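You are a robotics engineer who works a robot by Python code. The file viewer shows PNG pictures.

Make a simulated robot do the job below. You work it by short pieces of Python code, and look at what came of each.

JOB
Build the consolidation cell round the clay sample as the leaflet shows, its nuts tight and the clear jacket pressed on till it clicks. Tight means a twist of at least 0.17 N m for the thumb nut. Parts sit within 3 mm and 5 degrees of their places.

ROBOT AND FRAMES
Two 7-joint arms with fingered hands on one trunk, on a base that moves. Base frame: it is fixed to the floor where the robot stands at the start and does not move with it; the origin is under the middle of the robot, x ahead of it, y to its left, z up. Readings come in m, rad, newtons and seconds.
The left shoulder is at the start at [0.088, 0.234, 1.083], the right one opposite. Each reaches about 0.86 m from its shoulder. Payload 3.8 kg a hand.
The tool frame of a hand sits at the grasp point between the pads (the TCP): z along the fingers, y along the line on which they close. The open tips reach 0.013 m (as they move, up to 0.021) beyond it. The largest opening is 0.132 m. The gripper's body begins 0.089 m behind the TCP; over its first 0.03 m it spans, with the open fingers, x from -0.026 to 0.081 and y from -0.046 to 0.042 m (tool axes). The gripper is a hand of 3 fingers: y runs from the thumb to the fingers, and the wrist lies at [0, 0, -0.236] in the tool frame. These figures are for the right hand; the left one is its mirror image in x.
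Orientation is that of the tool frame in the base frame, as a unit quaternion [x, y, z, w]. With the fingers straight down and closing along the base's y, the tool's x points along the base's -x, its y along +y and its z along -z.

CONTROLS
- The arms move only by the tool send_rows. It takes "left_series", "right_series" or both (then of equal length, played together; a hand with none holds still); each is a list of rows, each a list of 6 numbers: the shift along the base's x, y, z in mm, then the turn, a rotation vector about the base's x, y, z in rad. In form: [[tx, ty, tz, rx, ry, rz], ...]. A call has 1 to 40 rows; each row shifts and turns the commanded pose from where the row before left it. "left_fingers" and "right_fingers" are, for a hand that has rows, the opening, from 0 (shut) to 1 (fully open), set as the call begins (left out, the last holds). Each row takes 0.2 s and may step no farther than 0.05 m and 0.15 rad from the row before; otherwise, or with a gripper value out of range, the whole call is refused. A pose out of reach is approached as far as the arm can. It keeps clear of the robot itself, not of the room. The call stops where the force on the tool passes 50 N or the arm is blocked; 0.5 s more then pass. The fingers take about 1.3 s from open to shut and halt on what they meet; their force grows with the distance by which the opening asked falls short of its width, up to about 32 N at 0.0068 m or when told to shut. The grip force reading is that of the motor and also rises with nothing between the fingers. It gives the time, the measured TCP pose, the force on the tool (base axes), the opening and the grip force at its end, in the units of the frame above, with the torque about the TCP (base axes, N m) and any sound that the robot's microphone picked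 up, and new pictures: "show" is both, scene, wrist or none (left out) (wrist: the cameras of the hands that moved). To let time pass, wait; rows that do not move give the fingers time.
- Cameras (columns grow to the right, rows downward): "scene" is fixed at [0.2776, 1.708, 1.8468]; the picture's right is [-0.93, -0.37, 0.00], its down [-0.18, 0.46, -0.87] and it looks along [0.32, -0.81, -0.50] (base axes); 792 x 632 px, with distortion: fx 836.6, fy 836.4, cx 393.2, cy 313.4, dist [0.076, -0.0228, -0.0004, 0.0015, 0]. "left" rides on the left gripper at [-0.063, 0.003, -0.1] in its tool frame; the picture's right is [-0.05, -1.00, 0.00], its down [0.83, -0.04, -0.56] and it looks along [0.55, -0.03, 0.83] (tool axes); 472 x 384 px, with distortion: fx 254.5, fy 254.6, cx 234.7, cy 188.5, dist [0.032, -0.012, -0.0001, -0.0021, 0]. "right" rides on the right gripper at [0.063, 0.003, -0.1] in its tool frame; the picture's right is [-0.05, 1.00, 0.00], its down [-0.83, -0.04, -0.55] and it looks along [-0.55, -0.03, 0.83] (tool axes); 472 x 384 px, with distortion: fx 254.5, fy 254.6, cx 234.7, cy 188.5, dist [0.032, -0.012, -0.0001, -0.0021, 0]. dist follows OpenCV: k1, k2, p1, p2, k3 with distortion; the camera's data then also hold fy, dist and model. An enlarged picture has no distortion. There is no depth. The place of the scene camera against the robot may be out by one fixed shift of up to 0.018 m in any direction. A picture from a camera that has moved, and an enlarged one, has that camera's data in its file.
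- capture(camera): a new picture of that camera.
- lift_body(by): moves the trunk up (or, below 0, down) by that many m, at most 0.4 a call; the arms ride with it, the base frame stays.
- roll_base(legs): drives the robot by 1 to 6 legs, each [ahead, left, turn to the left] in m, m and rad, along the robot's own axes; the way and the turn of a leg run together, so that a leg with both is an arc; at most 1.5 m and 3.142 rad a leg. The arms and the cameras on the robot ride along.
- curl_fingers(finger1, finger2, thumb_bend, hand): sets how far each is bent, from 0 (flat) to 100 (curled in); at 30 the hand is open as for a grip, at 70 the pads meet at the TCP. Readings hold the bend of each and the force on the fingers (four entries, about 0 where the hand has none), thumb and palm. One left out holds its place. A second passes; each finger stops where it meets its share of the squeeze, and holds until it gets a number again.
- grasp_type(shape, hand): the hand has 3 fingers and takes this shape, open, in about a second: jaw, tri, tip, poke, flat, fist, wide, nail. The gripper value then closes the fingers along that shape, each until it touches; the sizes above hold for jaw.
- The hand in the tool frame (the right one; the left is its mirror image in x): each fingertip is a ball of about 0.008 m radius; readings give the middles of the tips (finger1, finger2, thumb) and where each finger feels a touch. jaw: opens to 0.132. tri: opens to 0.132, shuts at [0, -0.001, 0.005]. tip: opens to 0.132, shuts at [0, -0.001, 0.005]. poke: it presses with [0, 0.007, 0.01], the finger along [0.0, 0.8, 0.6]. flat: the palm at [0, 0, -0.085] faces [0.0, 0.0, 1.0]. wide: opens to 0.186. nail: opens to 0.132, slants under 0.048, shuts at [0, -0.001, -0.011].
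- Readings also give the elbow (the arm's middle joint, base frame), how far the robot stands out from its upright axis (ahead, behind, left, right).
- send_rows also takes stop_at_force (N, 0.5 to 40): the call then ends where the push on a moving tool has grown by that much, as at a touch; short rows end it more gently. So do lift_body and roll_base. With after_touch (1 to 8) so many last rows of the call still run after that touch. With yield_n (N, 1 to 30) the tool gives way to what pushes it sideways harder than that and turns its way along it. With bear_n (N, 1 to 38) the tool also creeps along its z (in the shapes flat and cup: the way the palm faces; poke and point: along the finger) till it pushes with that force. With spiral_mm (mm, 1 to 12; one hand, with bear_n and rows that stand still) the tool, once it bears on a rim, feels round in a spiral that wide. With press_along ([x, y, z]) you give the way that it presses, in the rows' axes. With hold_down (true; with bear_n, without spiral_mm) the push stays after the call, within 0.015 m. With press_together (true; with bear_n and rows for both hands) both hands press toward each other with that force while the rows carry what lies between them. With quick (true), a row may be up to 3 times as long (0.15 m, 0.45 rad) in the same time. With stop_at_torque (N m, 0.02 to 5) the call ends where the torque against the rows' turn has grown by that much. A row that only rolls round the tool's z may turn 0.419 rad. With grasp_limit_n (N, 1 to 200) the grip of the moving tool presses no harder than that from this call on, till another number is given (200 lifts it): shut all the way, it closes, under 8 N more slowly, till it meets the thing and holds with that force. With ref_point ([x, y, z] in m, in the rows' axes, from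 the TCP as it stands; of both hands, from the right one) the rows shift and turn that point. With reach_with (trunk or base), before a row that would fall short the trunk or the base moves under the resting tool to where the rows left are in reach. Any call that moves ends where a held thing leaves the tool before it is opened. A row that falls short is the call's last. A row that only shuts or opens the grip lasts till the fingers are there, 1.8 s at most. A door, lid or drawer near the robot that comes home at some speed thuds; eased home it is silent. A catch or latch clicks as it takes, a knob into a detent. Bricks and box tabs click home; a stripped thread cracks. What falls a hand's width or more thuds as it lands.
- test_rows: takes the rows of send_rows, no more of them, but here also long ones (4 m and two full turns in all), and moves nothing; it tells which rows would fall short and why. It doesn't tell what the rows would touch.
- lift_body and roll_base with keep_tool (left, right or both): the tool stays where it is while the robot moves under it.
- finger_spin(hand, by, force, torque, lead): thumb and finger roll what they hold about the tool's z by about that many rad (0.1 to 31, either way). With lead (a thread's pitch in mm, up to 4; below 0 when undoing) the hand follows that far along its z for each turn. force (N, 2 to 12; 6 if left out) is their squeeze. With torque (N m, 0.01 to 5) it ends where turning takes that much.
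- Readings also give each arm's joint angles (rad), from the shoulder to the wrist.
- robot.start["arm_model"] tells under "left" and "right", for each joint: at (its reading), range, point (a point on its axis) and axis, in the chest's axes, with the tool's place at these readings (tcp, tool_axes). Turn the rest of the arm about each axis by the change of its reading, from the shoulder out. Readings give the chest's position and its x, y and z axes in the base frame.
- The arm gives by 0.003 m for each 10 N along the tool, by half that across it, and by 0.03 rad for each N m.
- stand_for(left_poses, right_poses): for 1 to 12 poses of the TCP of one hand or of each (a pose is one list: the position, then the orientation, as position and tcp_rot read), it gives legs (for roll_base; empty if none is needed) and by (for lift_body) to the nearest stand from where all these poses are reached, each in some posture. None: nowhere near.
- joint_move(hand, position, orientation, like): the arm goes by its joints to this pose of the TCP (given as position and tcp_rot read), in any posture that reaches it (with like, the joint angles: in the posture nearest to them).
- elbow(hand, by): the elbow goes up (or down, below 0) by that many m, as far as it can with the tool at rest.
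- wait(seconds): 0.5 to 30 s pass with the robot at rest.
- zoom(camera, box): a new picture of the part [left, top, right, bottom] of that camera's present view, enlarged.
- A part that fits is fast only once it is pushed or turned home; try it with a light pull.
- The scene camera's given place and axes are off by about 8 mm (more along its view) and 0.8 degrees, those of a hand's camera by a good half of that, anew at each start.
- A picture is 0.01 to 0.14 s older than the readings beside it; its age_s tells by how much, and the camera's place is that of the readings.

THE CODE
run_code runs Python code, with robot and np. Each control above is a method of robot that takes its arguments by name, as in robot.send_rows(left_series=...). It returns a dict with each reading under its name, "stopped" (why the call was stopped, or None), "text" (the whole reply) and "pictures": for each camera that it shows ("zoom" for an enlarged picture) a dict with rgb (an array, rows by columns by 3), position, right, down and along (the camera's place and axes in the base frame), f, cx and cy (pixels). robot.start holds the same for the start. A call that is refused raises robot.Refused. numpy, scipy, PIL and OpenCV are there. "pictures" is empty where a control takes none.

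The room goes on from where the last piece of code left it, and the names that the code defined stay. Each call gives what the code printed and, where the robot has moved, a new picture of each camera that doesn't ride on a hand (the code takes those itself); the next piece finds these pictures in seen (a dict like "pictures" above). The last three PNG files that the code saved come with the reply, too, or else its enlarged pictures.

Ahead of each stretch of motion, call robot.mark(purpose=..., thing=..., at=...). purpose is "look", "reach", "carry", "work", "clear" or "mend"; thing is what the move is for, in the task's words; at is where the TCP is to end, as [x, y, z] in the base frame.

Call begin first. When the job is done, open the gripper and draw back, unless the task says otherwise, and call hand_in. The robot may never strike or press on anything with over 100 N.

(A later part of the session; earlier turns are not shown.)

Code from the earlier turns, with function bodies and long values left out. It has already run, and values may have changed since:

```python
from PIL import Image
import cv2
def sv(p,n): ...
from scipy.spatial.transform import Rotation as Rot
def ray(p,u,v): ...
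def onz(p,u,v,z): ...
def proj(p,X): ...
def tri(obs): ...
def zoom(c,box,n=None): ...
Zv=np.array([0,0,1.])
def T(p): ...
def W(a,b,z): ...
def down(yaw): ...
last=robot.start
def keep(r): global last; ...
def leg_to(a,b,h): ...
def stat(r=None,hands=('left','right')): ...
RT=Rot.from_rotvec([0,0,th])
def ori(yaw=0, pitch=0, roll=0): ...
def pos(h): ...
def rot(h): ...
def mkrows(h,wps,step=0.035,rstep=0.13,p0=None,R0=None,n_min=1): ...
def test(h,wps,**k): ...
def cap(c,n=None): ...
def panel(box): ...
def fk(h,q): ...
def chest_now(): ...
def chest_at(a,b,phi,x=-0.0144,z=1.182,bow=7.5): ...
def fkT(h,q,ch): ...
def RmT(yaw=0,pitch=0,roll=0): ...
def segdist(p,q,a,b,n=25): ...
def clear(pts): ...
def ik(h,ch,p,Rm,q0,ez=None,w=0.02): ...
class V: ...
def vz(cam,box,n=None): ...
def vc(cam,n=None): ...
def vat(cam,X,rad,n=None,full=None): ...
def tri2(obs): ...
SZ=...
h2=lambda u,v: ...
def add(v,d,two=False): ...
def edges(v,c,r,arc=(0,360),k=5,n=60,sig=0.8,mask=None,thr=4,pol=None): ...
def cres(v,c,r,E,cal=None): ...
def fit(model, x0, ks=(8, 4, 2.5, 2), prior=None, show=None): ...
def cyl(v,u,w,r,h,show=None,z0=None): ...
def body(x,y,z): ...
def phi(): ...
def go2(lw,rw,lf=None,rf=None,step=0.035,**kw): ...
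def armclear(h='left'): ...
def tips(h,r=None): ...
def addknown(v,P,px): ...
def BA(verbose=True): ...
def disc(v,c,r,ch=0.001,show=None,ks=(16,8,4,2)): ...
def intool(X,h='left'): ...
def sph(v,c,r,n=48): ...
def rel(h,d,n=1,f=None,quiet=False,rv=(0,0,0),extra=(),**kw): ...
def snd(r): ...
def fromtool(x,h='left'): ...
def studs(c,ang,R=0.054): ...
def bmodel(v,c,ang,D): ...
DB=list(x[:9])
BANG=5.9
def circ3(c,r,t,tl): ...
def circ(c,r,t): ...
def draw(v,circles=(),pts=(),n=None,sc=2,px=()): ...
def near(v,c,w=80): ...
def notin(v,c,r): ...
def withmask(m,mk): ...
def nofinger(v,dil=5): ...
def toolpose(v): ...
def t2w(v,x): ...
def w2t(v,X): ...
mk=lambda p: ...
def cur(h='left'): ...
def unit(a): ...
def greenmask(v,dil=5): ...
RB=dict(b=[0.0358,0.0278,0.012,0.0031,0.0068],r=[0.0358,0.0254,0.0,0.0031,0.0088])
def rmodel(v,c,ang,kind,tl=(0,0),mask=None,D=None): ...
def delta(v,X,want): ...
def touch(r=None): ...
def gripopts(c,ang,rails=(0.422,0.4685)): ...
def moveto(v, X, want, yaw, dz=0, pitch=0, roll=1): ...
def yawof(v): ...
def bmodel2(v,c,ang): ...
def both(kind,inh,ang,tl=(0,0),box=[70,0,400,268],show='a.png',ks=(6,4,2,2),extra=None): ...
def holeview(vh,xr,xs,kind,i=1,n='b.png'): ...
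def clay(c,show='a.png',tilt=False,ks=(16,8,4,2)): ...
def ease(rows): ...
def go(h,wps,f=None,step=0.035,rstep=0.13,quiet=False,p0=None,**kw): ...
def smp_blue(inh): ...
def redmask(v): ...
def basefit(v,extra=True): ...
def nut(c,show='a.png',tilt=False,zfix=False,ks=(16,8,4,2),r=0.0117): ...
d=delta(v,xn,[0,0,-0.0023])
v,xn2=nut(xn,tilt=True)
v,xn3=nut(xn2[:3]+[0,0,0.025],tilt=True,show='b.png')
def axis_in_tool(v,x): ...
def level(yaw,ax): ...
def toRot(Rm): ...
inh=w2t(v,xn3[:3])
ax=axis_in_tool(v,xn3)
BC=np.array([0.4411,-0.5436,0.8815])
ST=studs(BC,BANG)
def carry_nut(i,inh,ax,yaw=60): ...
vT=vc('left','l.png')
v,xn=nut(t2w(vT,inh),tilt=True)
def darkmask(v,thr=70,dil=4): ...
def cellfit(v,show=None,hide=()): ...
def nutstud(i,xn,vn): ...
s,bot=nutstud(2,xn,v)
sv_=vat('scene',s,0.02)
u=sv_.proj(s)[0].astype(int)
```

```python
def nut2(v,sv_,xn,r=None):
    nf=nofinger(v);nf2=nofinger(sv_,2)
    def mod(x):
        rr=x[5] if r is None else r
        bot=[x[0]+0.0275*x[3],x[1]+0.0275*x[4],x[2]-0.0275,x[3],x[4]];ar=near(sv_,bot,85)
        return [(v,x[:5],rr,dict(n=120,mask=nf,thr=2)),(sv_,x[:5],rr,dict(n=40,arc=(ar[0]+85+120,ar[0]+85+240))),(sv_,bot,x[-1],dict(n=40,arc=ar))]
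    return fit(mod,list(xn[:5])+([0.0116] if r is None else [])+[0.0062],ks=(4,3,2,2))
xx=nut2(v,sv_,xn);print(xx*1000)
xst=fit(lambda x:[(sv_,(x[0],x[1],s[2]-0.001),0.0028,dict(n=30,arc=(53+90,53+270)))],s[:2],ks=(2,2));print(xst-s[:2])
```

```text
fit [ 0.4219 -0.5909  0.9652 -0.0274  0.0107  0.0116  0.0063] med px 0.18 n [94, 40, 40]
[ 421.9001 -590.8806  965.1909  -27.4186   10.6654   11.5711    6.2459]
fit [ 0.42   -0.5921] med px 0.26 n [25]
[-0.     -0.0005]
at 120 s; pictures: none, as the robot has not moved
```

```python
RN=0.01157
rel('left',(-0.0012,-0.0008,-0.005),n=2,rv=(-0.006,-0.012,0),quiet=True)
r=rel('left',(0,0,-0.012),n=8,stop_at_force=2);touch()
def look_nut(i,inh):
    v0=vc('left');v,xn=nut(t2w(v0,inh),tilt=True,r=RN,ks=(8,4,2))
    s,bot=nutstud(i,xn,v)
    sv_=vat('scene',s,0.02);u=sv_.proj(s)[0].astype(int)
    Image.fromarray(draw(sv_,[list(bot)+[0.0062],list(xn)+[RN]],sc=6)[(u[1]-100)*6:(u[1]+60)*6,(u[0]-80)*6:(u[0]+80)*6]).save('c.png')
    return v,xn,s,bot
v,xn,s,bot=look_nut(2,w2t(v,xx[:3]))
```

```text
t 122.6 stopped stopped in row 8 (left hand): the force on the tool changed by as much as was asked; the commanded pose now lies on the row's line, as far along as the tool got | base [ 0.1524 -0.2811] -59.4 chest [ 0.1417 -0.2663  1.1829] bow -7.5 [-0.48, 0.002]
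  left [ 0.4203 -0.5945  0.9466] yaw/pitch/roll [59.7 -0.6  1.8] F [ 0.4 -0.8 -2.4] M [ 0.01 -0.01 -0.01] w 0.0157 g 7.0 elb [ 0.6085 -0.3863  1.2839] q [1.866, 0.826, -1.691, 1.85, -1.335, 1.208, 1.833]
   >> ["left joints allow a turn about the tool's z of: [4.887, -1.222]", "stopped in row 8 (left hand): the force on the tool changed by as much as was asked; the commanded pose now lies on the row's line, as far along as the tool got"]
[4.8, 3.6, 0.0, 0.0, 7.3, 0.1] [[-0.0116, 0.0169, 0.005], [0.0118, 0.0148, 0.0047], [0.0005, -0.0171, 0.0039]] ['left_touch: [[-0.0079, 0.0114, 0.0046], [0.0068, 0.0094, 0.0052], [-0.0006, -0.0117, 0.005]]']
fit [ 0.4187 -0.593   0.9492  0.0003 -0.0044] med px 0.09 n [97]
in tool [-0.0004  0.0023 -0.0038]
fit [ 0.4408 -0.5432  0.8809 -0.0002 -0.0003] med px 0.19 n [36, 34, 49, 41, 0, 1, 0]
stud [ 0.4187 -0.5924  0.9273] bottom [ 0.4187 -0.5931  0.9212] offset [0.     0.0007 0.0061] tilt [ 0.0162 -0.2533]
at 123 s; pictures: scene, b.png, a.png, c.png
```

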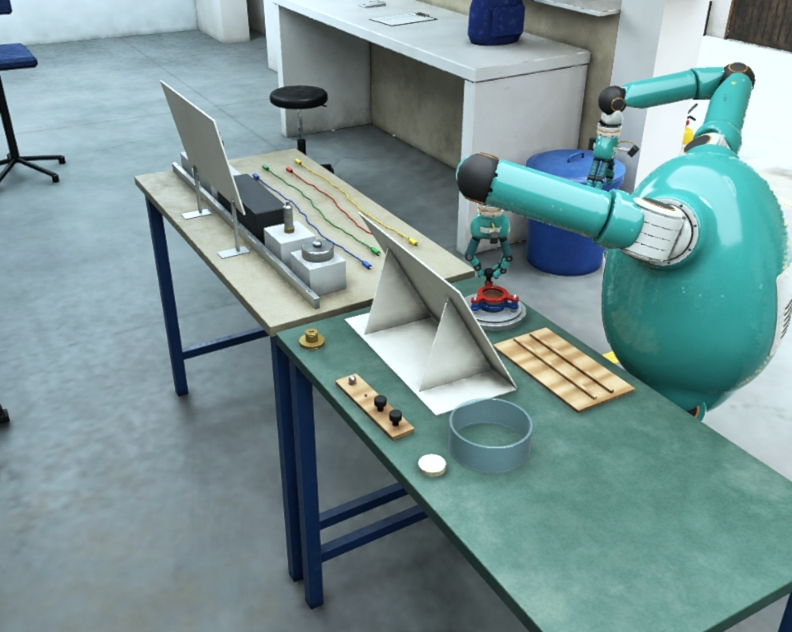

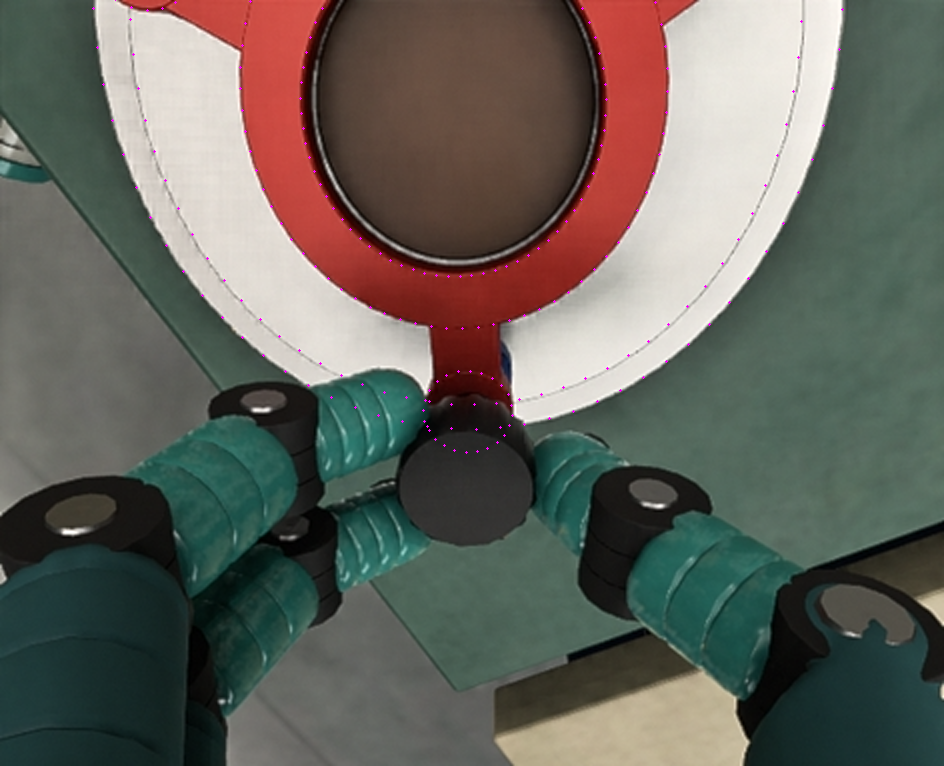

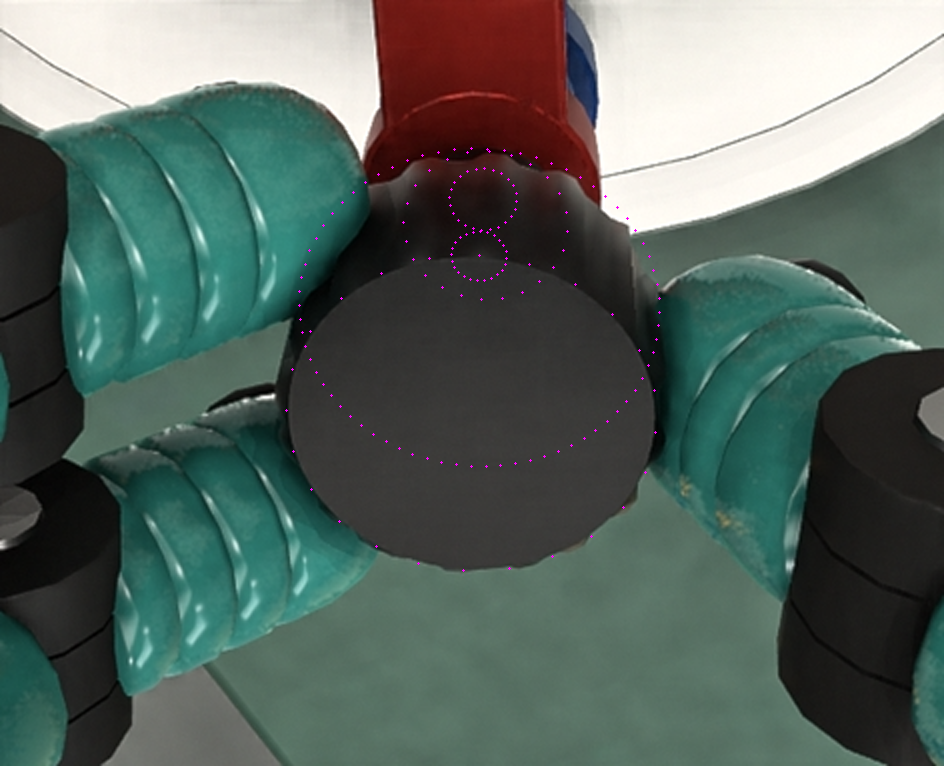

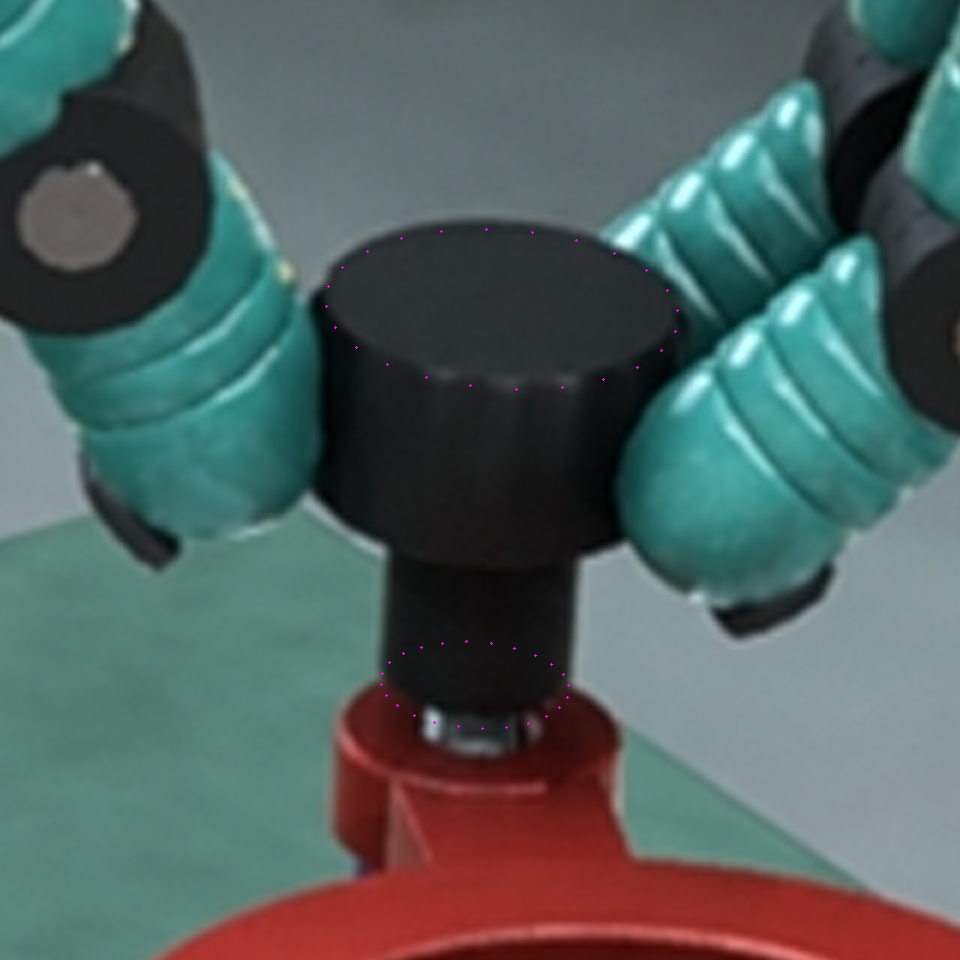

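```python
p,Rt=toolpose(v);ref=np.r_[(xn[:2]+s[:2])/2,p[2]]-p;print(ref)
robot.mark(purpose='work',thing='thumb nut',at=list(W(*p)))
try:
    r=keep(robot.send_rows(left_series=[[0,0,0,0,0,-0.39]]*12,ref_point=list(W(*ref)),bear_n=3,stop_at_torque=0.15))
except robot.Refused as e:
    print(e)
    r=keep(robot.send_rows(left_series=[[0,0,0,0,0,-0.146]]*32,ref_point=list(W(*ref)),bear_n=3,stop_at_torque=0.15))
stat(r,('left',));snd(r);touch()
def scene_nut(i,n='c.png'):
    s=np.r_[ST[i],0.928];sv_=vat('scene',s,0.02);u=sv_.proj(s)[0].astype(int)
    Image.fromarray(draw(sv_,[],sc=5)[(u[1]-100)*5:(u[1]+70)*5,(u[0]-100)*5:(u[0]+100)*5]).save(n);return sv_
inh=w2t(v,xn[:3]);v0=vc('left','l.png');v,xn=nut(t2w(v0,inh),tilt=True,r=RN,ks=(8,4,2));scene_nut(2)
```

```text
[-0.0017  0.0017  0.    ]
t 125.8 stopped None | base [ 0.1524 -0.2813] -59.4 chest [ 0.1418 -0.2663  1.1829] bow -7.5 [-0.48, 0.002]
  left [ 0.4216 -0.5901  0.9445] yaw/pitch/roll [151.5  -0.7   2. ] F [ 3.2 -3.   1.9] M [-0.02 -0.    0.02] w 0.0157 g 7.3 elb [ 0.6314 -0.3696  1.2299] q [1.651, 0.86, -1.428, 1.911, -1.513, 1.367, -2.784]
   >> ["left joints allow a turn about the tool's z of: [0.175, -5.76]"]
[4.5, 5.1, 0.0, 0.0, 7.3, 0.0] [[-0.0116, 0.0169, 0.005], [0.0118, 0.0148, 0.0047], [0.0005, -0.0171, 0.0039]] ['left_touch: [[-0.0084, 0.0128, 0.0046], [0.0075, 0.0111, 0.0046], [0.0004, -0.0104, 0.0038]]']
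fit [ 0.421  -0.5926  0.9484  0.0014 -0.0016] med px 0.05 n [96]
in tool [-0.0002  0.0033 -0.0044]
at 126 s; pictures: scene, l.png, a.png, c.png
```

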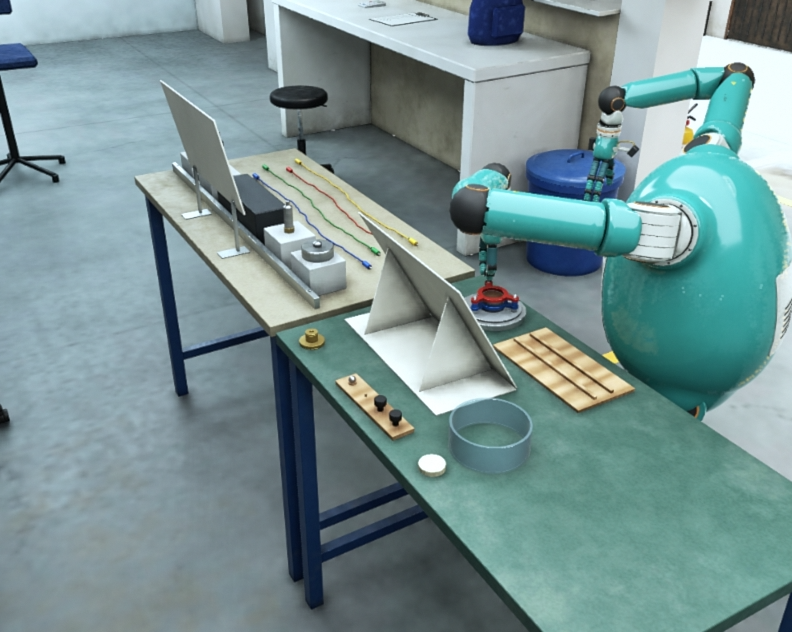

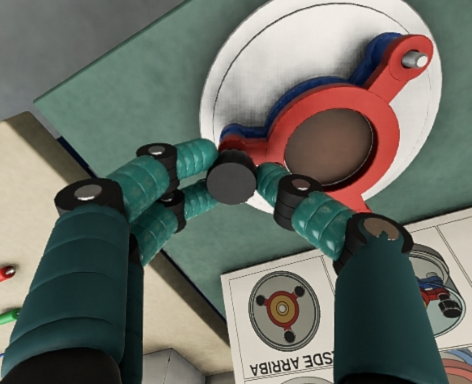

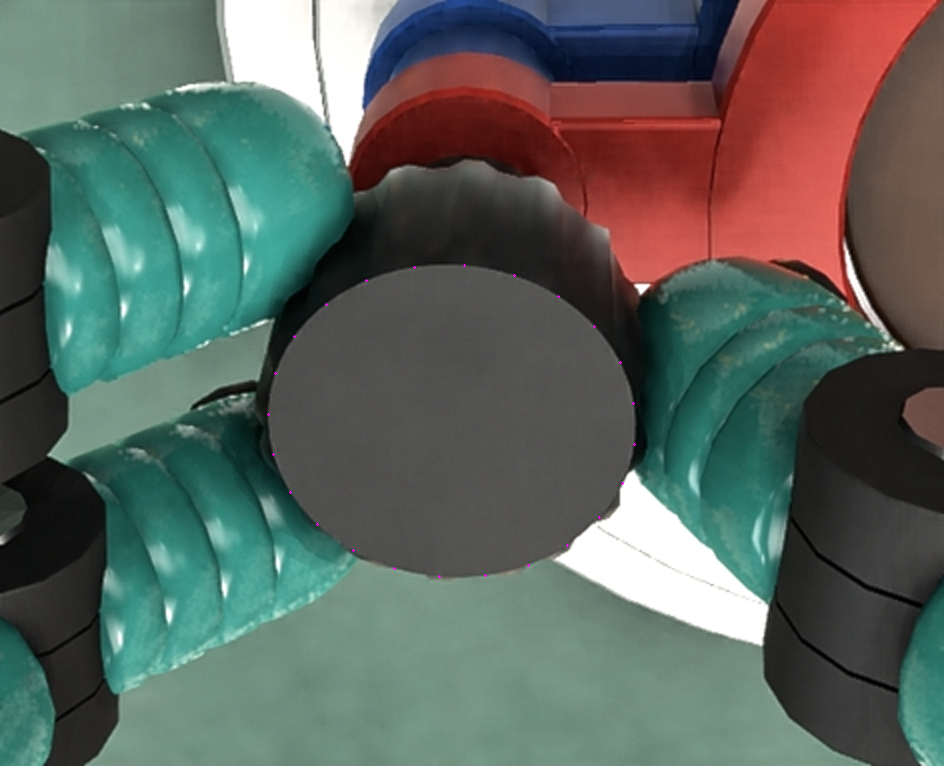

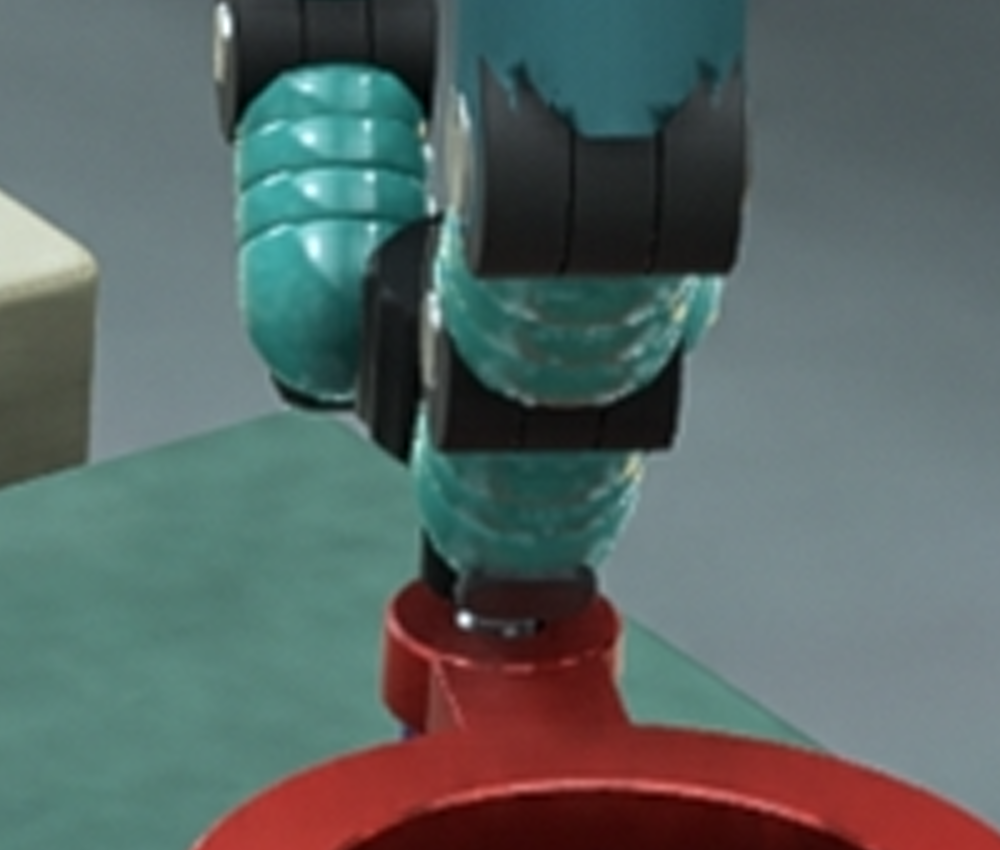

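```python
def scene_base():
    sv_=vat('scene',(0.441,-0.5436,0.90),0.05)
    x=fit(lambda x:[(sv_,(x[0],x[1],0.8765),0.0795,dict(n=60,arc=(60,175))),(sv_,(x[0],x[1],0.8815),0.0693,dict(n=60,arc=(50,175)))],[0.441,-0.5436],ks=(6,3,2))
    return sv_,x
xref=fit(lambda x:[(SZ['base'],(x[0],x[1],0.8765),0.0795,dict(n=60,arc=(60,175))),(SZ['base'],(x[0],x[1],0.8815),0.0693,dict(n=60,arc=(50,175)))],[0.441,-0.5436],ks=(6,3,2))
sv_,x=scene_base();print('base shift',x-xref)
WANT=np.array([0,0.0024,-0.003])
def unwind(v,c,turn=None,f=0.27):
    p,Rt=toolpose(v);yaw=yawof(v)[0];R2=RmT(yaw,0,0.3)
    ref=Rt@WANT
    rv=Rot.from_matrix(R2@Rt.T).as_rotvec();d=np.array(c[:3])-(p+ref)
    q7=last['left_joint angles'][6];turn=2.75-q7 if turn is None else turn;n=int(np.ceil(turn/0.4))
    rows=[[float(x) for x in list(W(*d)*1000)+list(W(*rv))]]+[[0,0,0,0,0,turn/n]]*n
    r=keep(robot.send_rows(left_series=rows,left_fingers=f,ref_point=list(W(*ref))));stat(r,('left',));snd(r)
unwind(v,[0.4197,-0.5922,xn[2]])
v0=vc('left');v,xn=nut([0.4197,-0.5922,0.948],tilt=True,r=RN,ks=(16,8,4,2));s,bot=nutstud(2,xn,v);scene_nut(2)
```

```text
fit [ 0.4424 -0.5407] med px 0.30 n [60, 53]
fit [ 0.4427 -0.5407] med px 0.29 n [60, 52]
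base shift [ 0.0003 -0.    ]
t 129.2 stopped None | base [ 0.1524 -0.2811] -59.4 chest [ 0.1412 -0.2649  1.1834] bow -7.4 [-0.48, 0.002]
  left [ 0.419  -0.5911  0.9455] yaw/pitch/roll [109.    0.    0.1] F [-0.3  1.   0. ] M [ 0.01 -0.    0.01] w 0.0353 g 0.1 elb [ 0.6142 -0.3808  1.272 ] q [1.817, 0.834, -1.63, 1.888, -1.414, 1.246, 2.749]
   >> ["left joints allow a turn about the tool's z of: [5.76, -0.175]"]
fit [ 0.4202 -0.5937  0.9487 -0.0009 -0.0037] med px 0.08 n [109]
in tool [ 0.0019  0.0006 -0.0037]
fit [ 0.4419 -0.544   0.8809 -0.0002 -0.0001] med px 0.17 n [23, 28, 64, 74, 7, 0, 2]
stud [ 0.4199 -0.5933  0.9273] bottom [ 0.4201 -0.5938  0.9207] offset [-0.0003  0.0005  0.0066] tilt [-0.051  -0.2095]
at 129 s; pictures: scene, b.png, a.png, c.png
```

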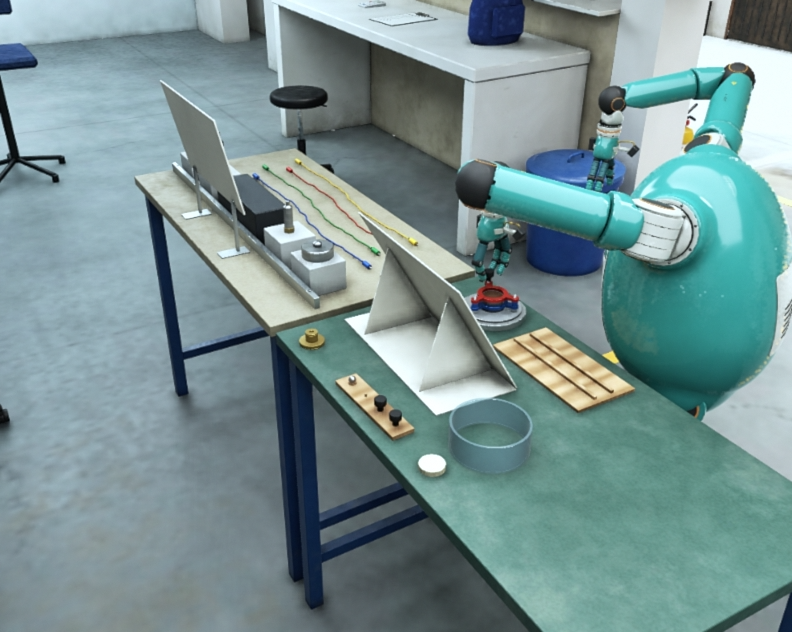

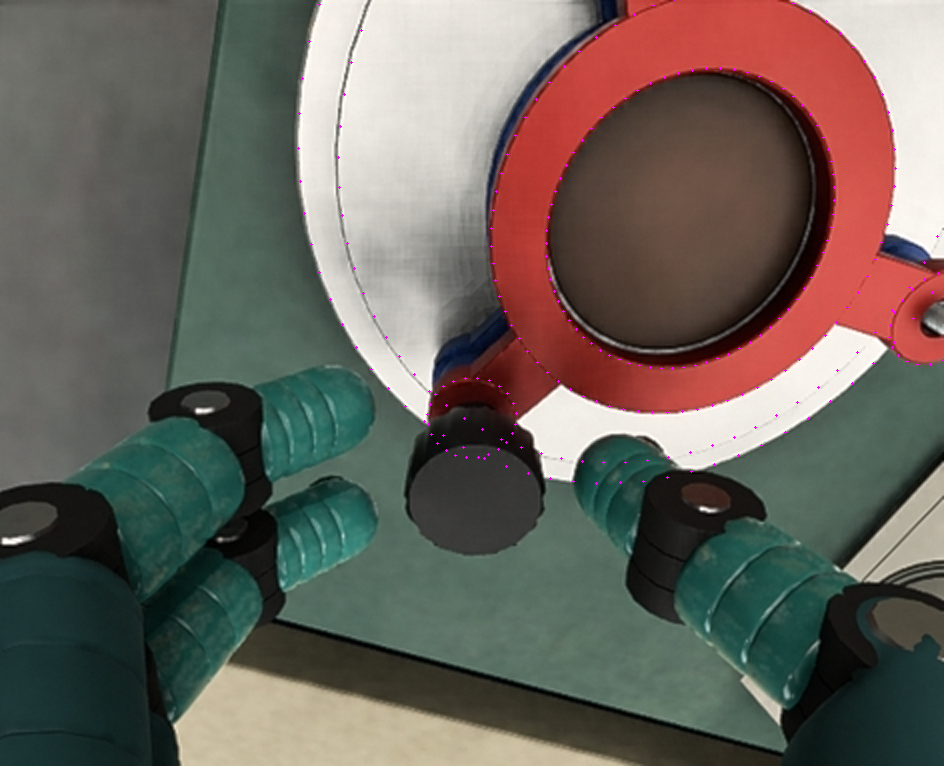

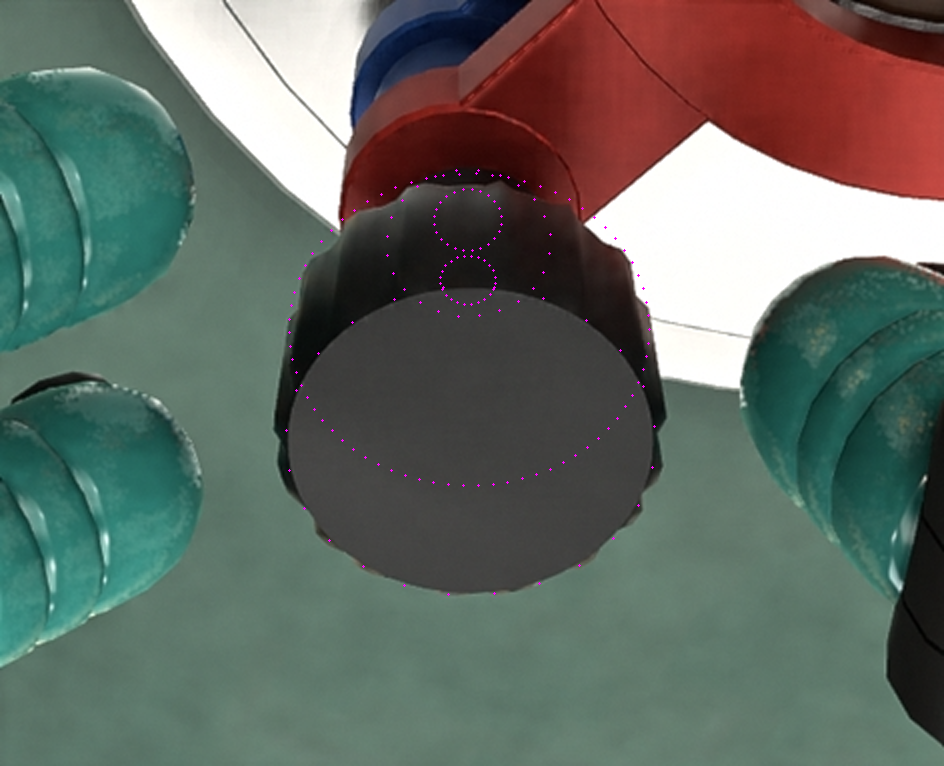

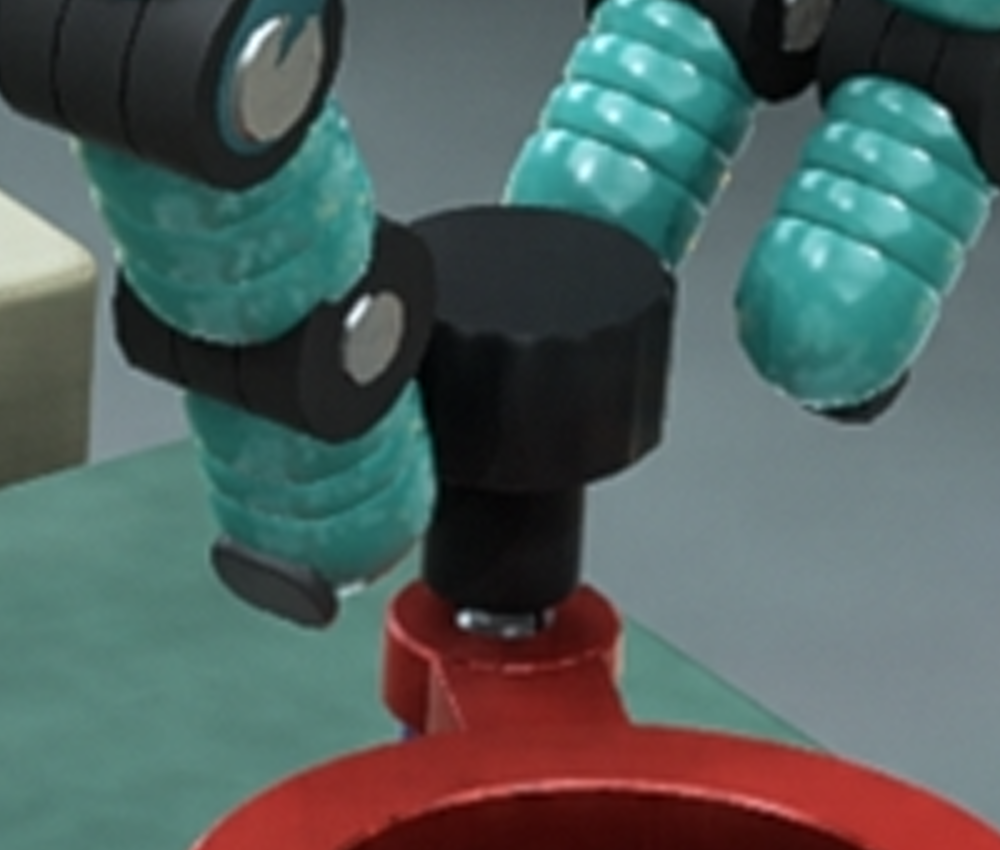

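```python
def regrip(v,xn,lim=7):
    d=delta(v,xn[:3],WANT)
    rows=[[float(x) for x in list(W(*d)*1000)]+[0,0,0]]+[[0.]*6]*2
    r=keep(robot.send_rows(left_series=rows,left_fingers=0.0,grasp_limit_n=lim));stat(r,('left',));return r
def stroke(turn=None,tq=0.1,step=0.4,pitch=0.9):
    q7=last['left_joint angles'][6];turn=q7+2.8 if turn is None else turn;n=int(np.ceil(turn/step))
    ref=toolpose(vc('left'))[1]@WANT
    r=keep(robot.send_rows(left_series=[[0,0,0,0,0,-turn/n]]*n,ref_point=list(W(*ref)),bear_n=2,stop_at_torque=tq));stat(r,('left',));snd(r);return r
def nutpos(i,z):
    v,xn=nut([ST[i][0],ST[i][1],z],r=RN,ks=(24,12,6,3,2));
    v2=vz('left',[60,0,410,285]);xs=cellfit(v2,hide=[(xn[:3],0.013),(xn[:3]-[0,0,0.014],0.013)])
    print('nut top over plate %.4f'%(xn[2]-xs[2]));return v,xn
robot.mark(purpose='work',thing='thumb nut',at=list(W(0.419,-0.592,0.943)))
regrip(v,xn);touch()
r=stroke();touch()
v,xn=nutpos(2,0.948)
```

```text
t 130.3 stopped None | base [ 0.1524 -0.2812] -59.4 chest [ 0.1411 -0.2652  1.1834] bow -7.4 [-0.48, 0.002]
  left [ 0.4213 -0.5943  0.9464] yaw/pitch/roll [108.6  -0.1   0.1] F [ 0.2 -1.   0.5] M [0.   0.03 0.01] w 0.0174 g 5.3 elb [ 0.616  -0.3813  1.2724] q [1.815, 0.838, -1.627, 1.881, -1.41, 1.25, 2.733]
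[0.6, 0.7, 0.0, 0.1, 1.5, 0.0] [[-0.0119, 0.0184, 0.0055], [0.0123, 0.0162, 0.0053], [0.0004, -0.0196, 0.0043]] ['left_touch: [[-0.0084, 0.0119, 0.0065], [0.0068, 0.0113, 0.0061], [-0.0012, -0.0106, 0.0042]]']
t 134.1 stopped None | base [ 0.1525 -0.2812] -59.4 chest [ 0.1414 -0.2651  1.1834] bow -7.4 [-0.48, 0.002]
  left [ 0.4221 -0.5901  0.9454] yaw/pitch/roll [151.6   0.1   0.1] F [1.9 1.7 0. ] M [ 0.03 -0.    0.02] w 0.0173 g 6.6 elb [ 0.6265 -0.3764  1.2159] q [1.614, 0.827, -1.375, 1.89, -1.539, 1.445, -2.773]
   >> ["left joints allow a turn about the tool's z of: [0.175, -5.76]"]
[3.6, 3.5, 0.0, 0.0, 7.9, 0.1] [[-0.0115, 0.0164, 0.0049], [0.012, 0.0164, 0.0043], [-0.0002, -0.0173, 0.0038]] ['left_touch: [[-0.0084, 0.0118, 0.0049], [0.0067, 0.0112, 0.0036], [-0.0007, -0.009, 0.0039]]']
fit [ 0.4208 -0.5923  0.948 ] med px 0.06 n [93]
in tool [ 0.0001  0.0028 -0.0035]
fit [ 0.4425 -0.5428  0.881  -0.     -0.0001] med px 0.18 n [32, 27, 54, 60, 10, 11, 2]
nut top over plate 0.0671
at 134 s; pictures: scene, a.png
```

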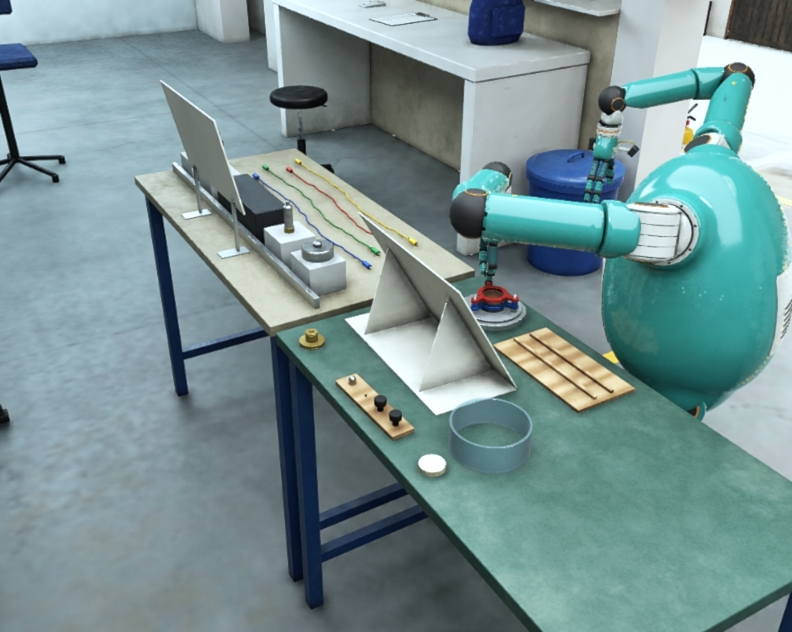

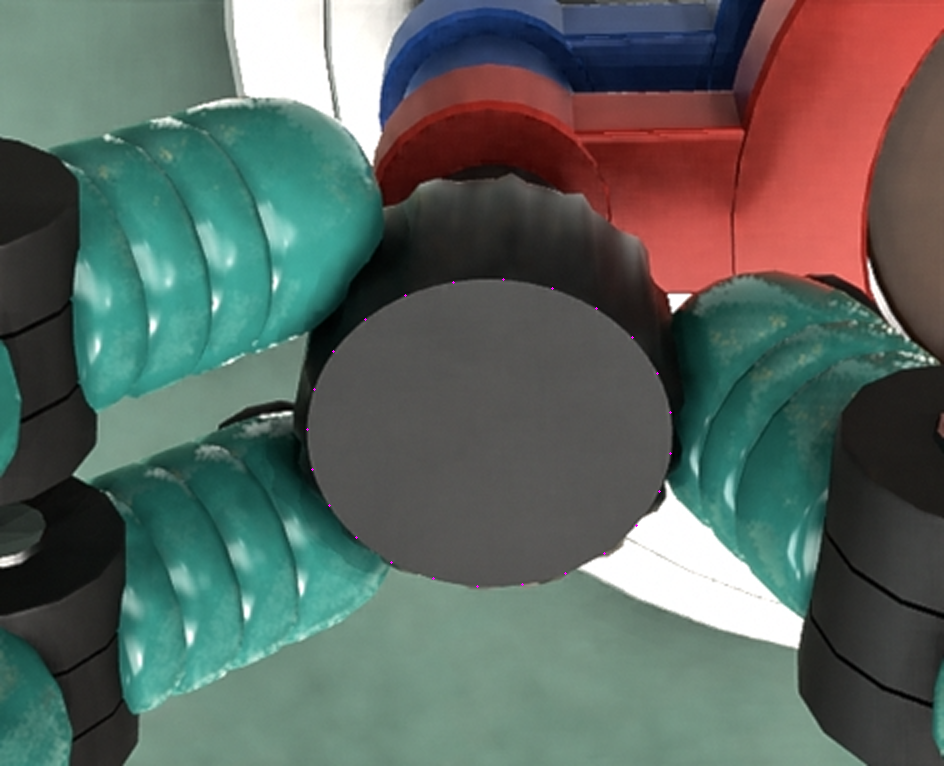

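```python
def unwind2(turn=None,f=0.25):
    q7=last['left_joint angles'][6];turn=2.75-q7 if turn is None else turn;n=int(np.ceil(turn/0.4))
    ref=toolpose(vc('left'))[1]@WANT
    r=keep(robot.send_rows(left_series=[[0,0,0,0,0,turn/n]]*n,left_fingers=f,ref_point=list(W(*ref))));return r
def rundown(i,z,maxn=5):
    for k in range(maxn):
        unwind2();v,xn=nutpos(i,z);z=xn[2]
        if np.linalg.norm(w2t(v,xn[:3])-WANT)>0.005: print('off');return
        regrip(v,xn);r=stroke()
        if r['stopped'] or np.linalg.norm(r['left_ft_force'])>9: break
    return nutpos(i,z-0.0007)
v,xn=rundown(2,xn[2]);touch();scene_nut(2);sv_,x=scene_base();print('base shift',x-xref)
```

```text
fit [ 0.421  -0.5923  0.948 ] med px 0.14 n [108]
in tool [ 0.0004  0.0022 -0.0041]
fit [ 0.4429 -0.5427  0.881  -0.0002 -0.0002] med px 0.14 n [25, 24, 60, 69, 9, 0, 3]
nut top over plate 0.0670
t 138.3 stopped None | base [ 0.1524 -0.2811] -59.4 chest [ 0.1412 -0.265   1.1834] bow -7.4 [-0.48, 0.002]
  left [ 0.4216 -0.5931  0.9464] yaw/pitch/roll [107.9   0.1   0.1] F [-0.1 -0.2  0.4] M [-0.01 -0.02  0.02] w 0.0198 g 1.6 elb [ 0.6238 -0.3775  1.2379] q [1.688, 0.836, -1.466, 1.883, -1.491, 1.374, 2.738]
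t 142.1 stopped None | base [ 0.1524 -0.2812] -59.4 chest [ 0.1414 -0.2651  1.1834] bow -7.4 [-0.48, 0.002]
  left [ 0.4215 -0.5911  0.9436] yaw/pitch/roll [150.9   0.2  -0.1] F [ 2.  -0.4 -0.4] M [-0.05  0.02  0.05] w 0.0187 g 7.2 elb [ 0.6264 -0.3767  1.2062] q [1.574, 0.815, -1.328, 1.887, -1.564, 1.487, -2.786]
   >> ["left joints allow a turn about the tool's z of: [0.175, -5.76]"]
fit [ 0.4208 -0.5942  0.9477] med px 0.12 n [110]
in tool [ 0.0007  0.0028 -0.004 ]
fit [ 0.4428 -0.5444  0.8817 -0.0003 -0.0003] med px 0.18 n [22, 22, 60, 72, 10, 0, 4]
nut top over plate 0.0660
t 146.5 stopped None | base [ 0.1524 -0.2811] -59.4 chest [ 0.1418 -0.2666  1.1816] bow -7.7 [-0.48, 0.002]
  left [ 0.421  -0.5945  0.9431] yaw/pitch/roll [108.3   0.1   0.1] F [-1.  -0.3 -0.3] M [-0.03 -0.03  0.  ] w 0.0171 g 5.7 elb [ 0.6266 -0.3786  1.2134] q [1.607, 0.82, -1.36, 1.883, -1.546, 1.457, 2.754]
t 150.3 stopped None | base [ 0.1524 -0.2811] -59.4 chest [ 0.1424 -0.2665  1.1816] bow -7.7 [-0.48, 0.002]
  left [ 0.4202 -0.5921  0.9429] yaw/pitch/roll [149.7   0.2  -0.3] F [ 2.6  0.8 -0.3] M [0.04 0.   0.  ] w 0.015 g 7.7 elb [ 0.6277 -0.3789  1.1968] q [1.553, 0.806, -1.297, 1.887, -1.58, 1.515, -2.803]
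   >> ["left joints allow a turn about the tool's z of: [0.175, -5.76]"]
fit [ 0.4206 -0.5928  0.9451] med px 0.08 n [111]
in tool [-0.0001  0.002  -0.0043]
fit [ 0.4423 -0.543   0.8798 -0.0001 -0.0003] med px 0.17 n [14, 23, 59, 72, 6, 0, 3]
nut top over plate 0.0653
t 154.9 stopped None | base [ 0.1524 -0.2811] -59.4 chest [ 0.142  -0.2663  1.1824] bow -7.5 [-0.48, 0.002]
  left [ 0.4221 -0.5945  0.9427] yaw/pitch/roll [108.1   0.2   0.2] F [-1.  -0.8 -0.3] M [-0.01  0.02  0.  ] w 0.0168 g 4.9 elb [ 0.6262 -0.3788  1.1914] q [1.531, 0.805, -1.271, 1.878, -1.59, 1.527, 2.744]
t 158.7 stopped None | base [ 0.1524 -0.2811] -59.4 chest [ 0.1421 -0.2661  1.1824] bow -7.5 [-0.48, 0.002]
  left [ 0.4212 -0.5923  0.9417] yaw/pitch/roll [150.4   0.2  -0.1] F [1.2 1.5 0.8] M [ 0.05 -0.02  0.  ] w 0.0167 g 7.2 elb [ 0.6277 -0.3735  1.1894] q [1.529, 0.799, -1.272, 1.881, -1.595, 1.531, -2.793]
   >> ["left joints allow a turn about the tool's z of: [0.175, -5.76]"]
fit [ 0.4197 -0.5933  0.9454] med px 0.11 n [109]
in tool [-0.0009  0.0031 -0.0049]
fit [ 0.4415 -0.5436  0.8808 -0.0001 -0.0001] med px 0.15 n [18, 22, 57, 71, 6, 0, 3]
nut top over plate 0.0646
t 163.1 stopped None | base [ 0.1524 -0.2812] -59.4 chest [ 0.1417 -0.2661  1.1826] bow -7.4 [-0.48, 0.002]
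  left [ 0.4204 -0.5929  0.9438] yaw/pitch/roll [108.    0.1  -0. ] F [0.3 0.1 0.5] M [-0.03  0.02  0.01] w 0.0163 g 7.0 elb [ 0.6271 -0.3742  1.175 ] q [1.468, 0.78, -1.192, 1.88, -1.632, 1.595, 2.747]
t 165.1 stopped stopped in row 6 (left hand): the torque grew by the amount asked; the commanded pose is now the measured one | base [ 0.1525 -0.2812] -59.4 chest [ 0.1408 -0.2653  1.1816] bow -7.4 [-0.48, 0.001]
  left [ 0.415  -0.5949  0.9425] yaw/pitch/roll [-6.7  0.3  0.4] F [-1.3  1.1  1. ] M [ 0.07 -0.04 -0.03] w 0.0134 g 7.1 elb [ 0.6233 -0.3806  1.1773] q [1.489, 0.771, -1.218, 1.866, -1.613, 1.574, 0.745]
   >> ["left joints allow a turn about the tool's z of: [3.665, -2.269]", 'stopped in row 6 (left hand): the torque grew by the amount asked; the commanded pose is now the measured one']
fit [ 0.4178 -0.5916  0.9448] med px 0.10 n [86]
in tool [-0.0025  0.0033 -0.0035]
fit [ 0.4405 -0.5421  0.8808 -0.0002 -0.0003] med px 0.21 n [16, 14, 39, 49, 7, 10, 0]
nut top over plate 0.0640
[7.1, 3.3, 0.0, 0.1, 6.9, 0.0] [[-0.0117, 0.0194, 0.0062], [0.0125, 0.0132, 0.005], [0.0001, -0.0157, 0.0036]] ['left_touch: [[-0.0104, 0.0139, 0.0061], [0.0074, 0.0089, 0.0041], [-0.0021, -0.0104, 0.0032]]']
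fit [ 0.4427 -0.5408] med px 0.27 n [60, 49]
base shift [ 0.0003 -0.0001]
at 165 s; pictures: scene, a.png, c.png
```

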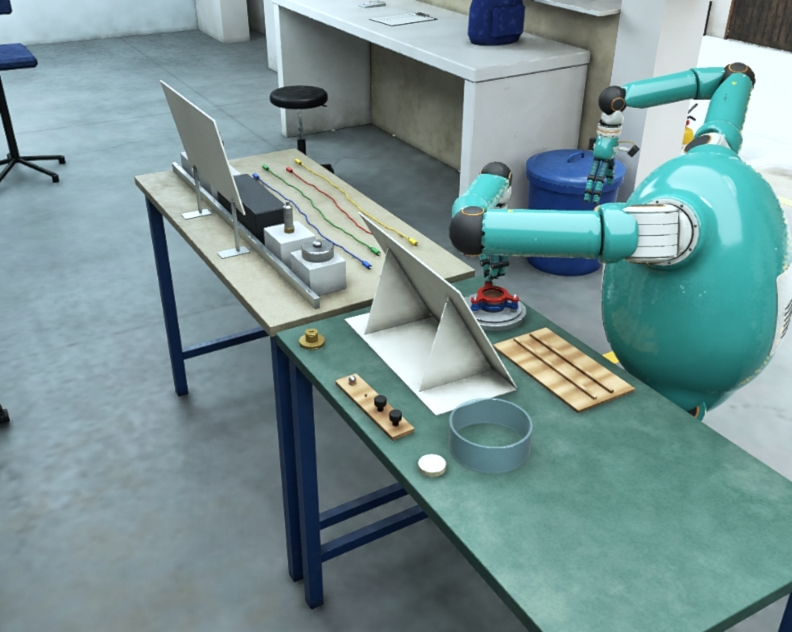

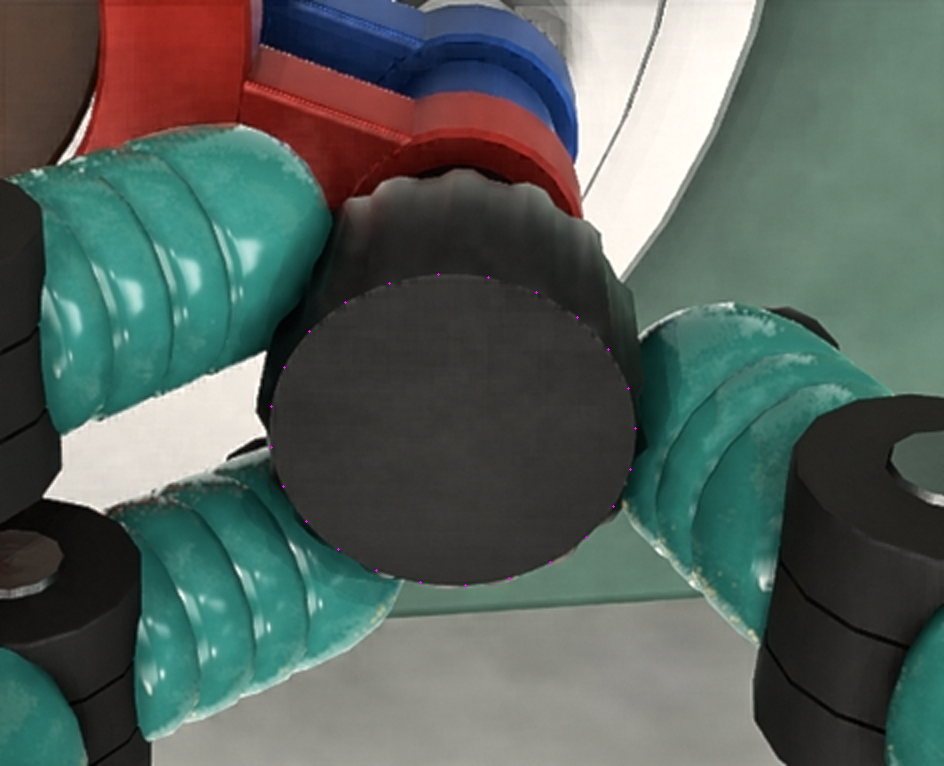

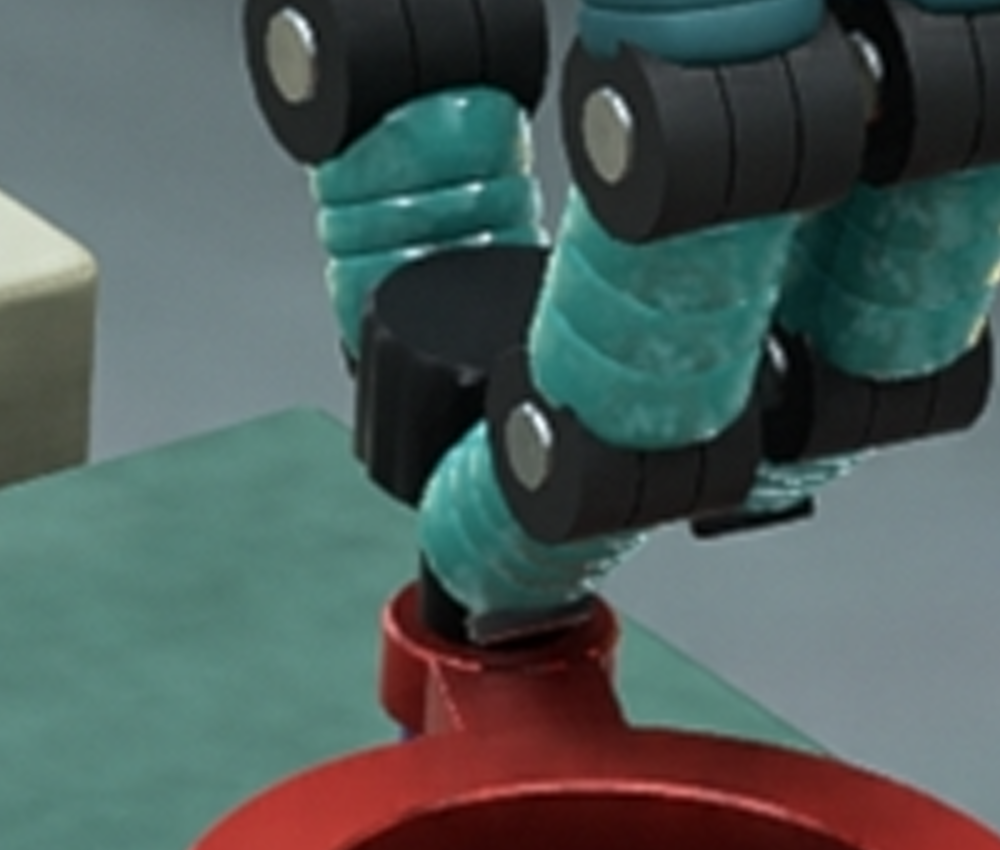

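```python
def tighten(v,xn,tq=0.27,lim=24):
    d=delta(v,xn[:3],WANT)
    keep(robot.send_rows(left_series=[[float(x) for x in list(W(*d)*1000)]+[0,0,0]],left_fingers=0.2))
    r=keep(robot.send_rows(left_series=[[0.]*6],left_fingers=0.0,grasp_limit_n=lim));stat(r,('left',));touch()
    va=vat('left',xn[:3]-[0,0,0.005],0.025)
    ref=toolpose(va)[1]@WANT
    r=keep(robot.send_rows(left_series=[[0,0,0,0,0,-0.035]]*30,ref_point=list(W(*ref)),stop_at_torque=tq));stat(r,('left',));snd(r);touch()
    vb=vat('left',xn[:3]-[0,0,0.005],0.025)
    Image.fromarray(np.hstack([va.rgb,vb.rgb])).resize((1416,576)).save('b.png')
    return va,vb
va,vb=tighten(v,xn)
sv_,x=scene_base();print('base shift',x-xref)
```

```text
t 167.3 stopped None | base [ 0.1524 -0.2811] -59.4 chest [ 0.1411 -0.2656  1.1816] bow -7.4 [-0.48, 0.001]
  left [ 0.42   -0.5943  0.9401] yaw/pitch/roll [-6.4  0.3  0.1] F [-0.2 -0.8  0.4] M [ 0.01  0.02 -0.03] w 0.0158 g 24.2 elb [ 0.6243 -0.3784  1.1778] q [1.485, 0.778, -1.218, 1.866, -1.616, 1.574, 0.744]
[11.5, 11.4, 0.0, 0.0, 22.9, 0.0] [[-0.0125, 0.0162, 0.005], [0.0123, 0.016, 0.0052], [0.0004, -0.0158, 0.0041]] ['left_touch: [[-0.0077, 0.012, 0.0051], [0.0078, 0.0126, 0.0052], [0.0, -0.0094, 0.0041]]']
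t 172.1 stopped stopped in row 17 (left hand): the torque grew by the amount asked; the commanded pose is now the measured one | base [ 0.1524 -0.2811] -59.4 chest [ 0.1411 -0.2654  1.1816] bow -7.4 [-0.48, 0.001]
  left [ 0.4178 -0.5942  0.9407] yaw/pitch/roll [-37.7   0.3   0.5] F [ 0.   0.1 -0.5] M [ 0.04 -0.    0.17] w 0.0158 g 23.9 elb [ 0.6201 -0.38    1.1797] q [1.491, 0.775, -1.225, 1.864, -1.614, 1.574, 0.201]
   >> ["left joints allow a turn about the tool's z of: [3.142, -2.793]", 'stopped in row 17 (left hand): the torque grew by the amount asked; the commanded pose is now the measured one']
[11.7, 16.2, 0.0, 0.0, 23.5, 0.0] [[-0.0125, 0.0162, 0.005], [0.0129, 0.0152, 0.0054], [0.0004, -0.0158, 0.0041]] ['left_touch: [[-0.0074, 0.0123, 0.0051], [0.0083, 0.0126, 0.0047], [-0.0001, -0.0101, 0.004]]']
fit [ 0.4427 -0.5408] med px 0.27 n [60, 49]
base shift [ 0.0003 -0.0001]
at 172 s; pictures: scene, b.png
```

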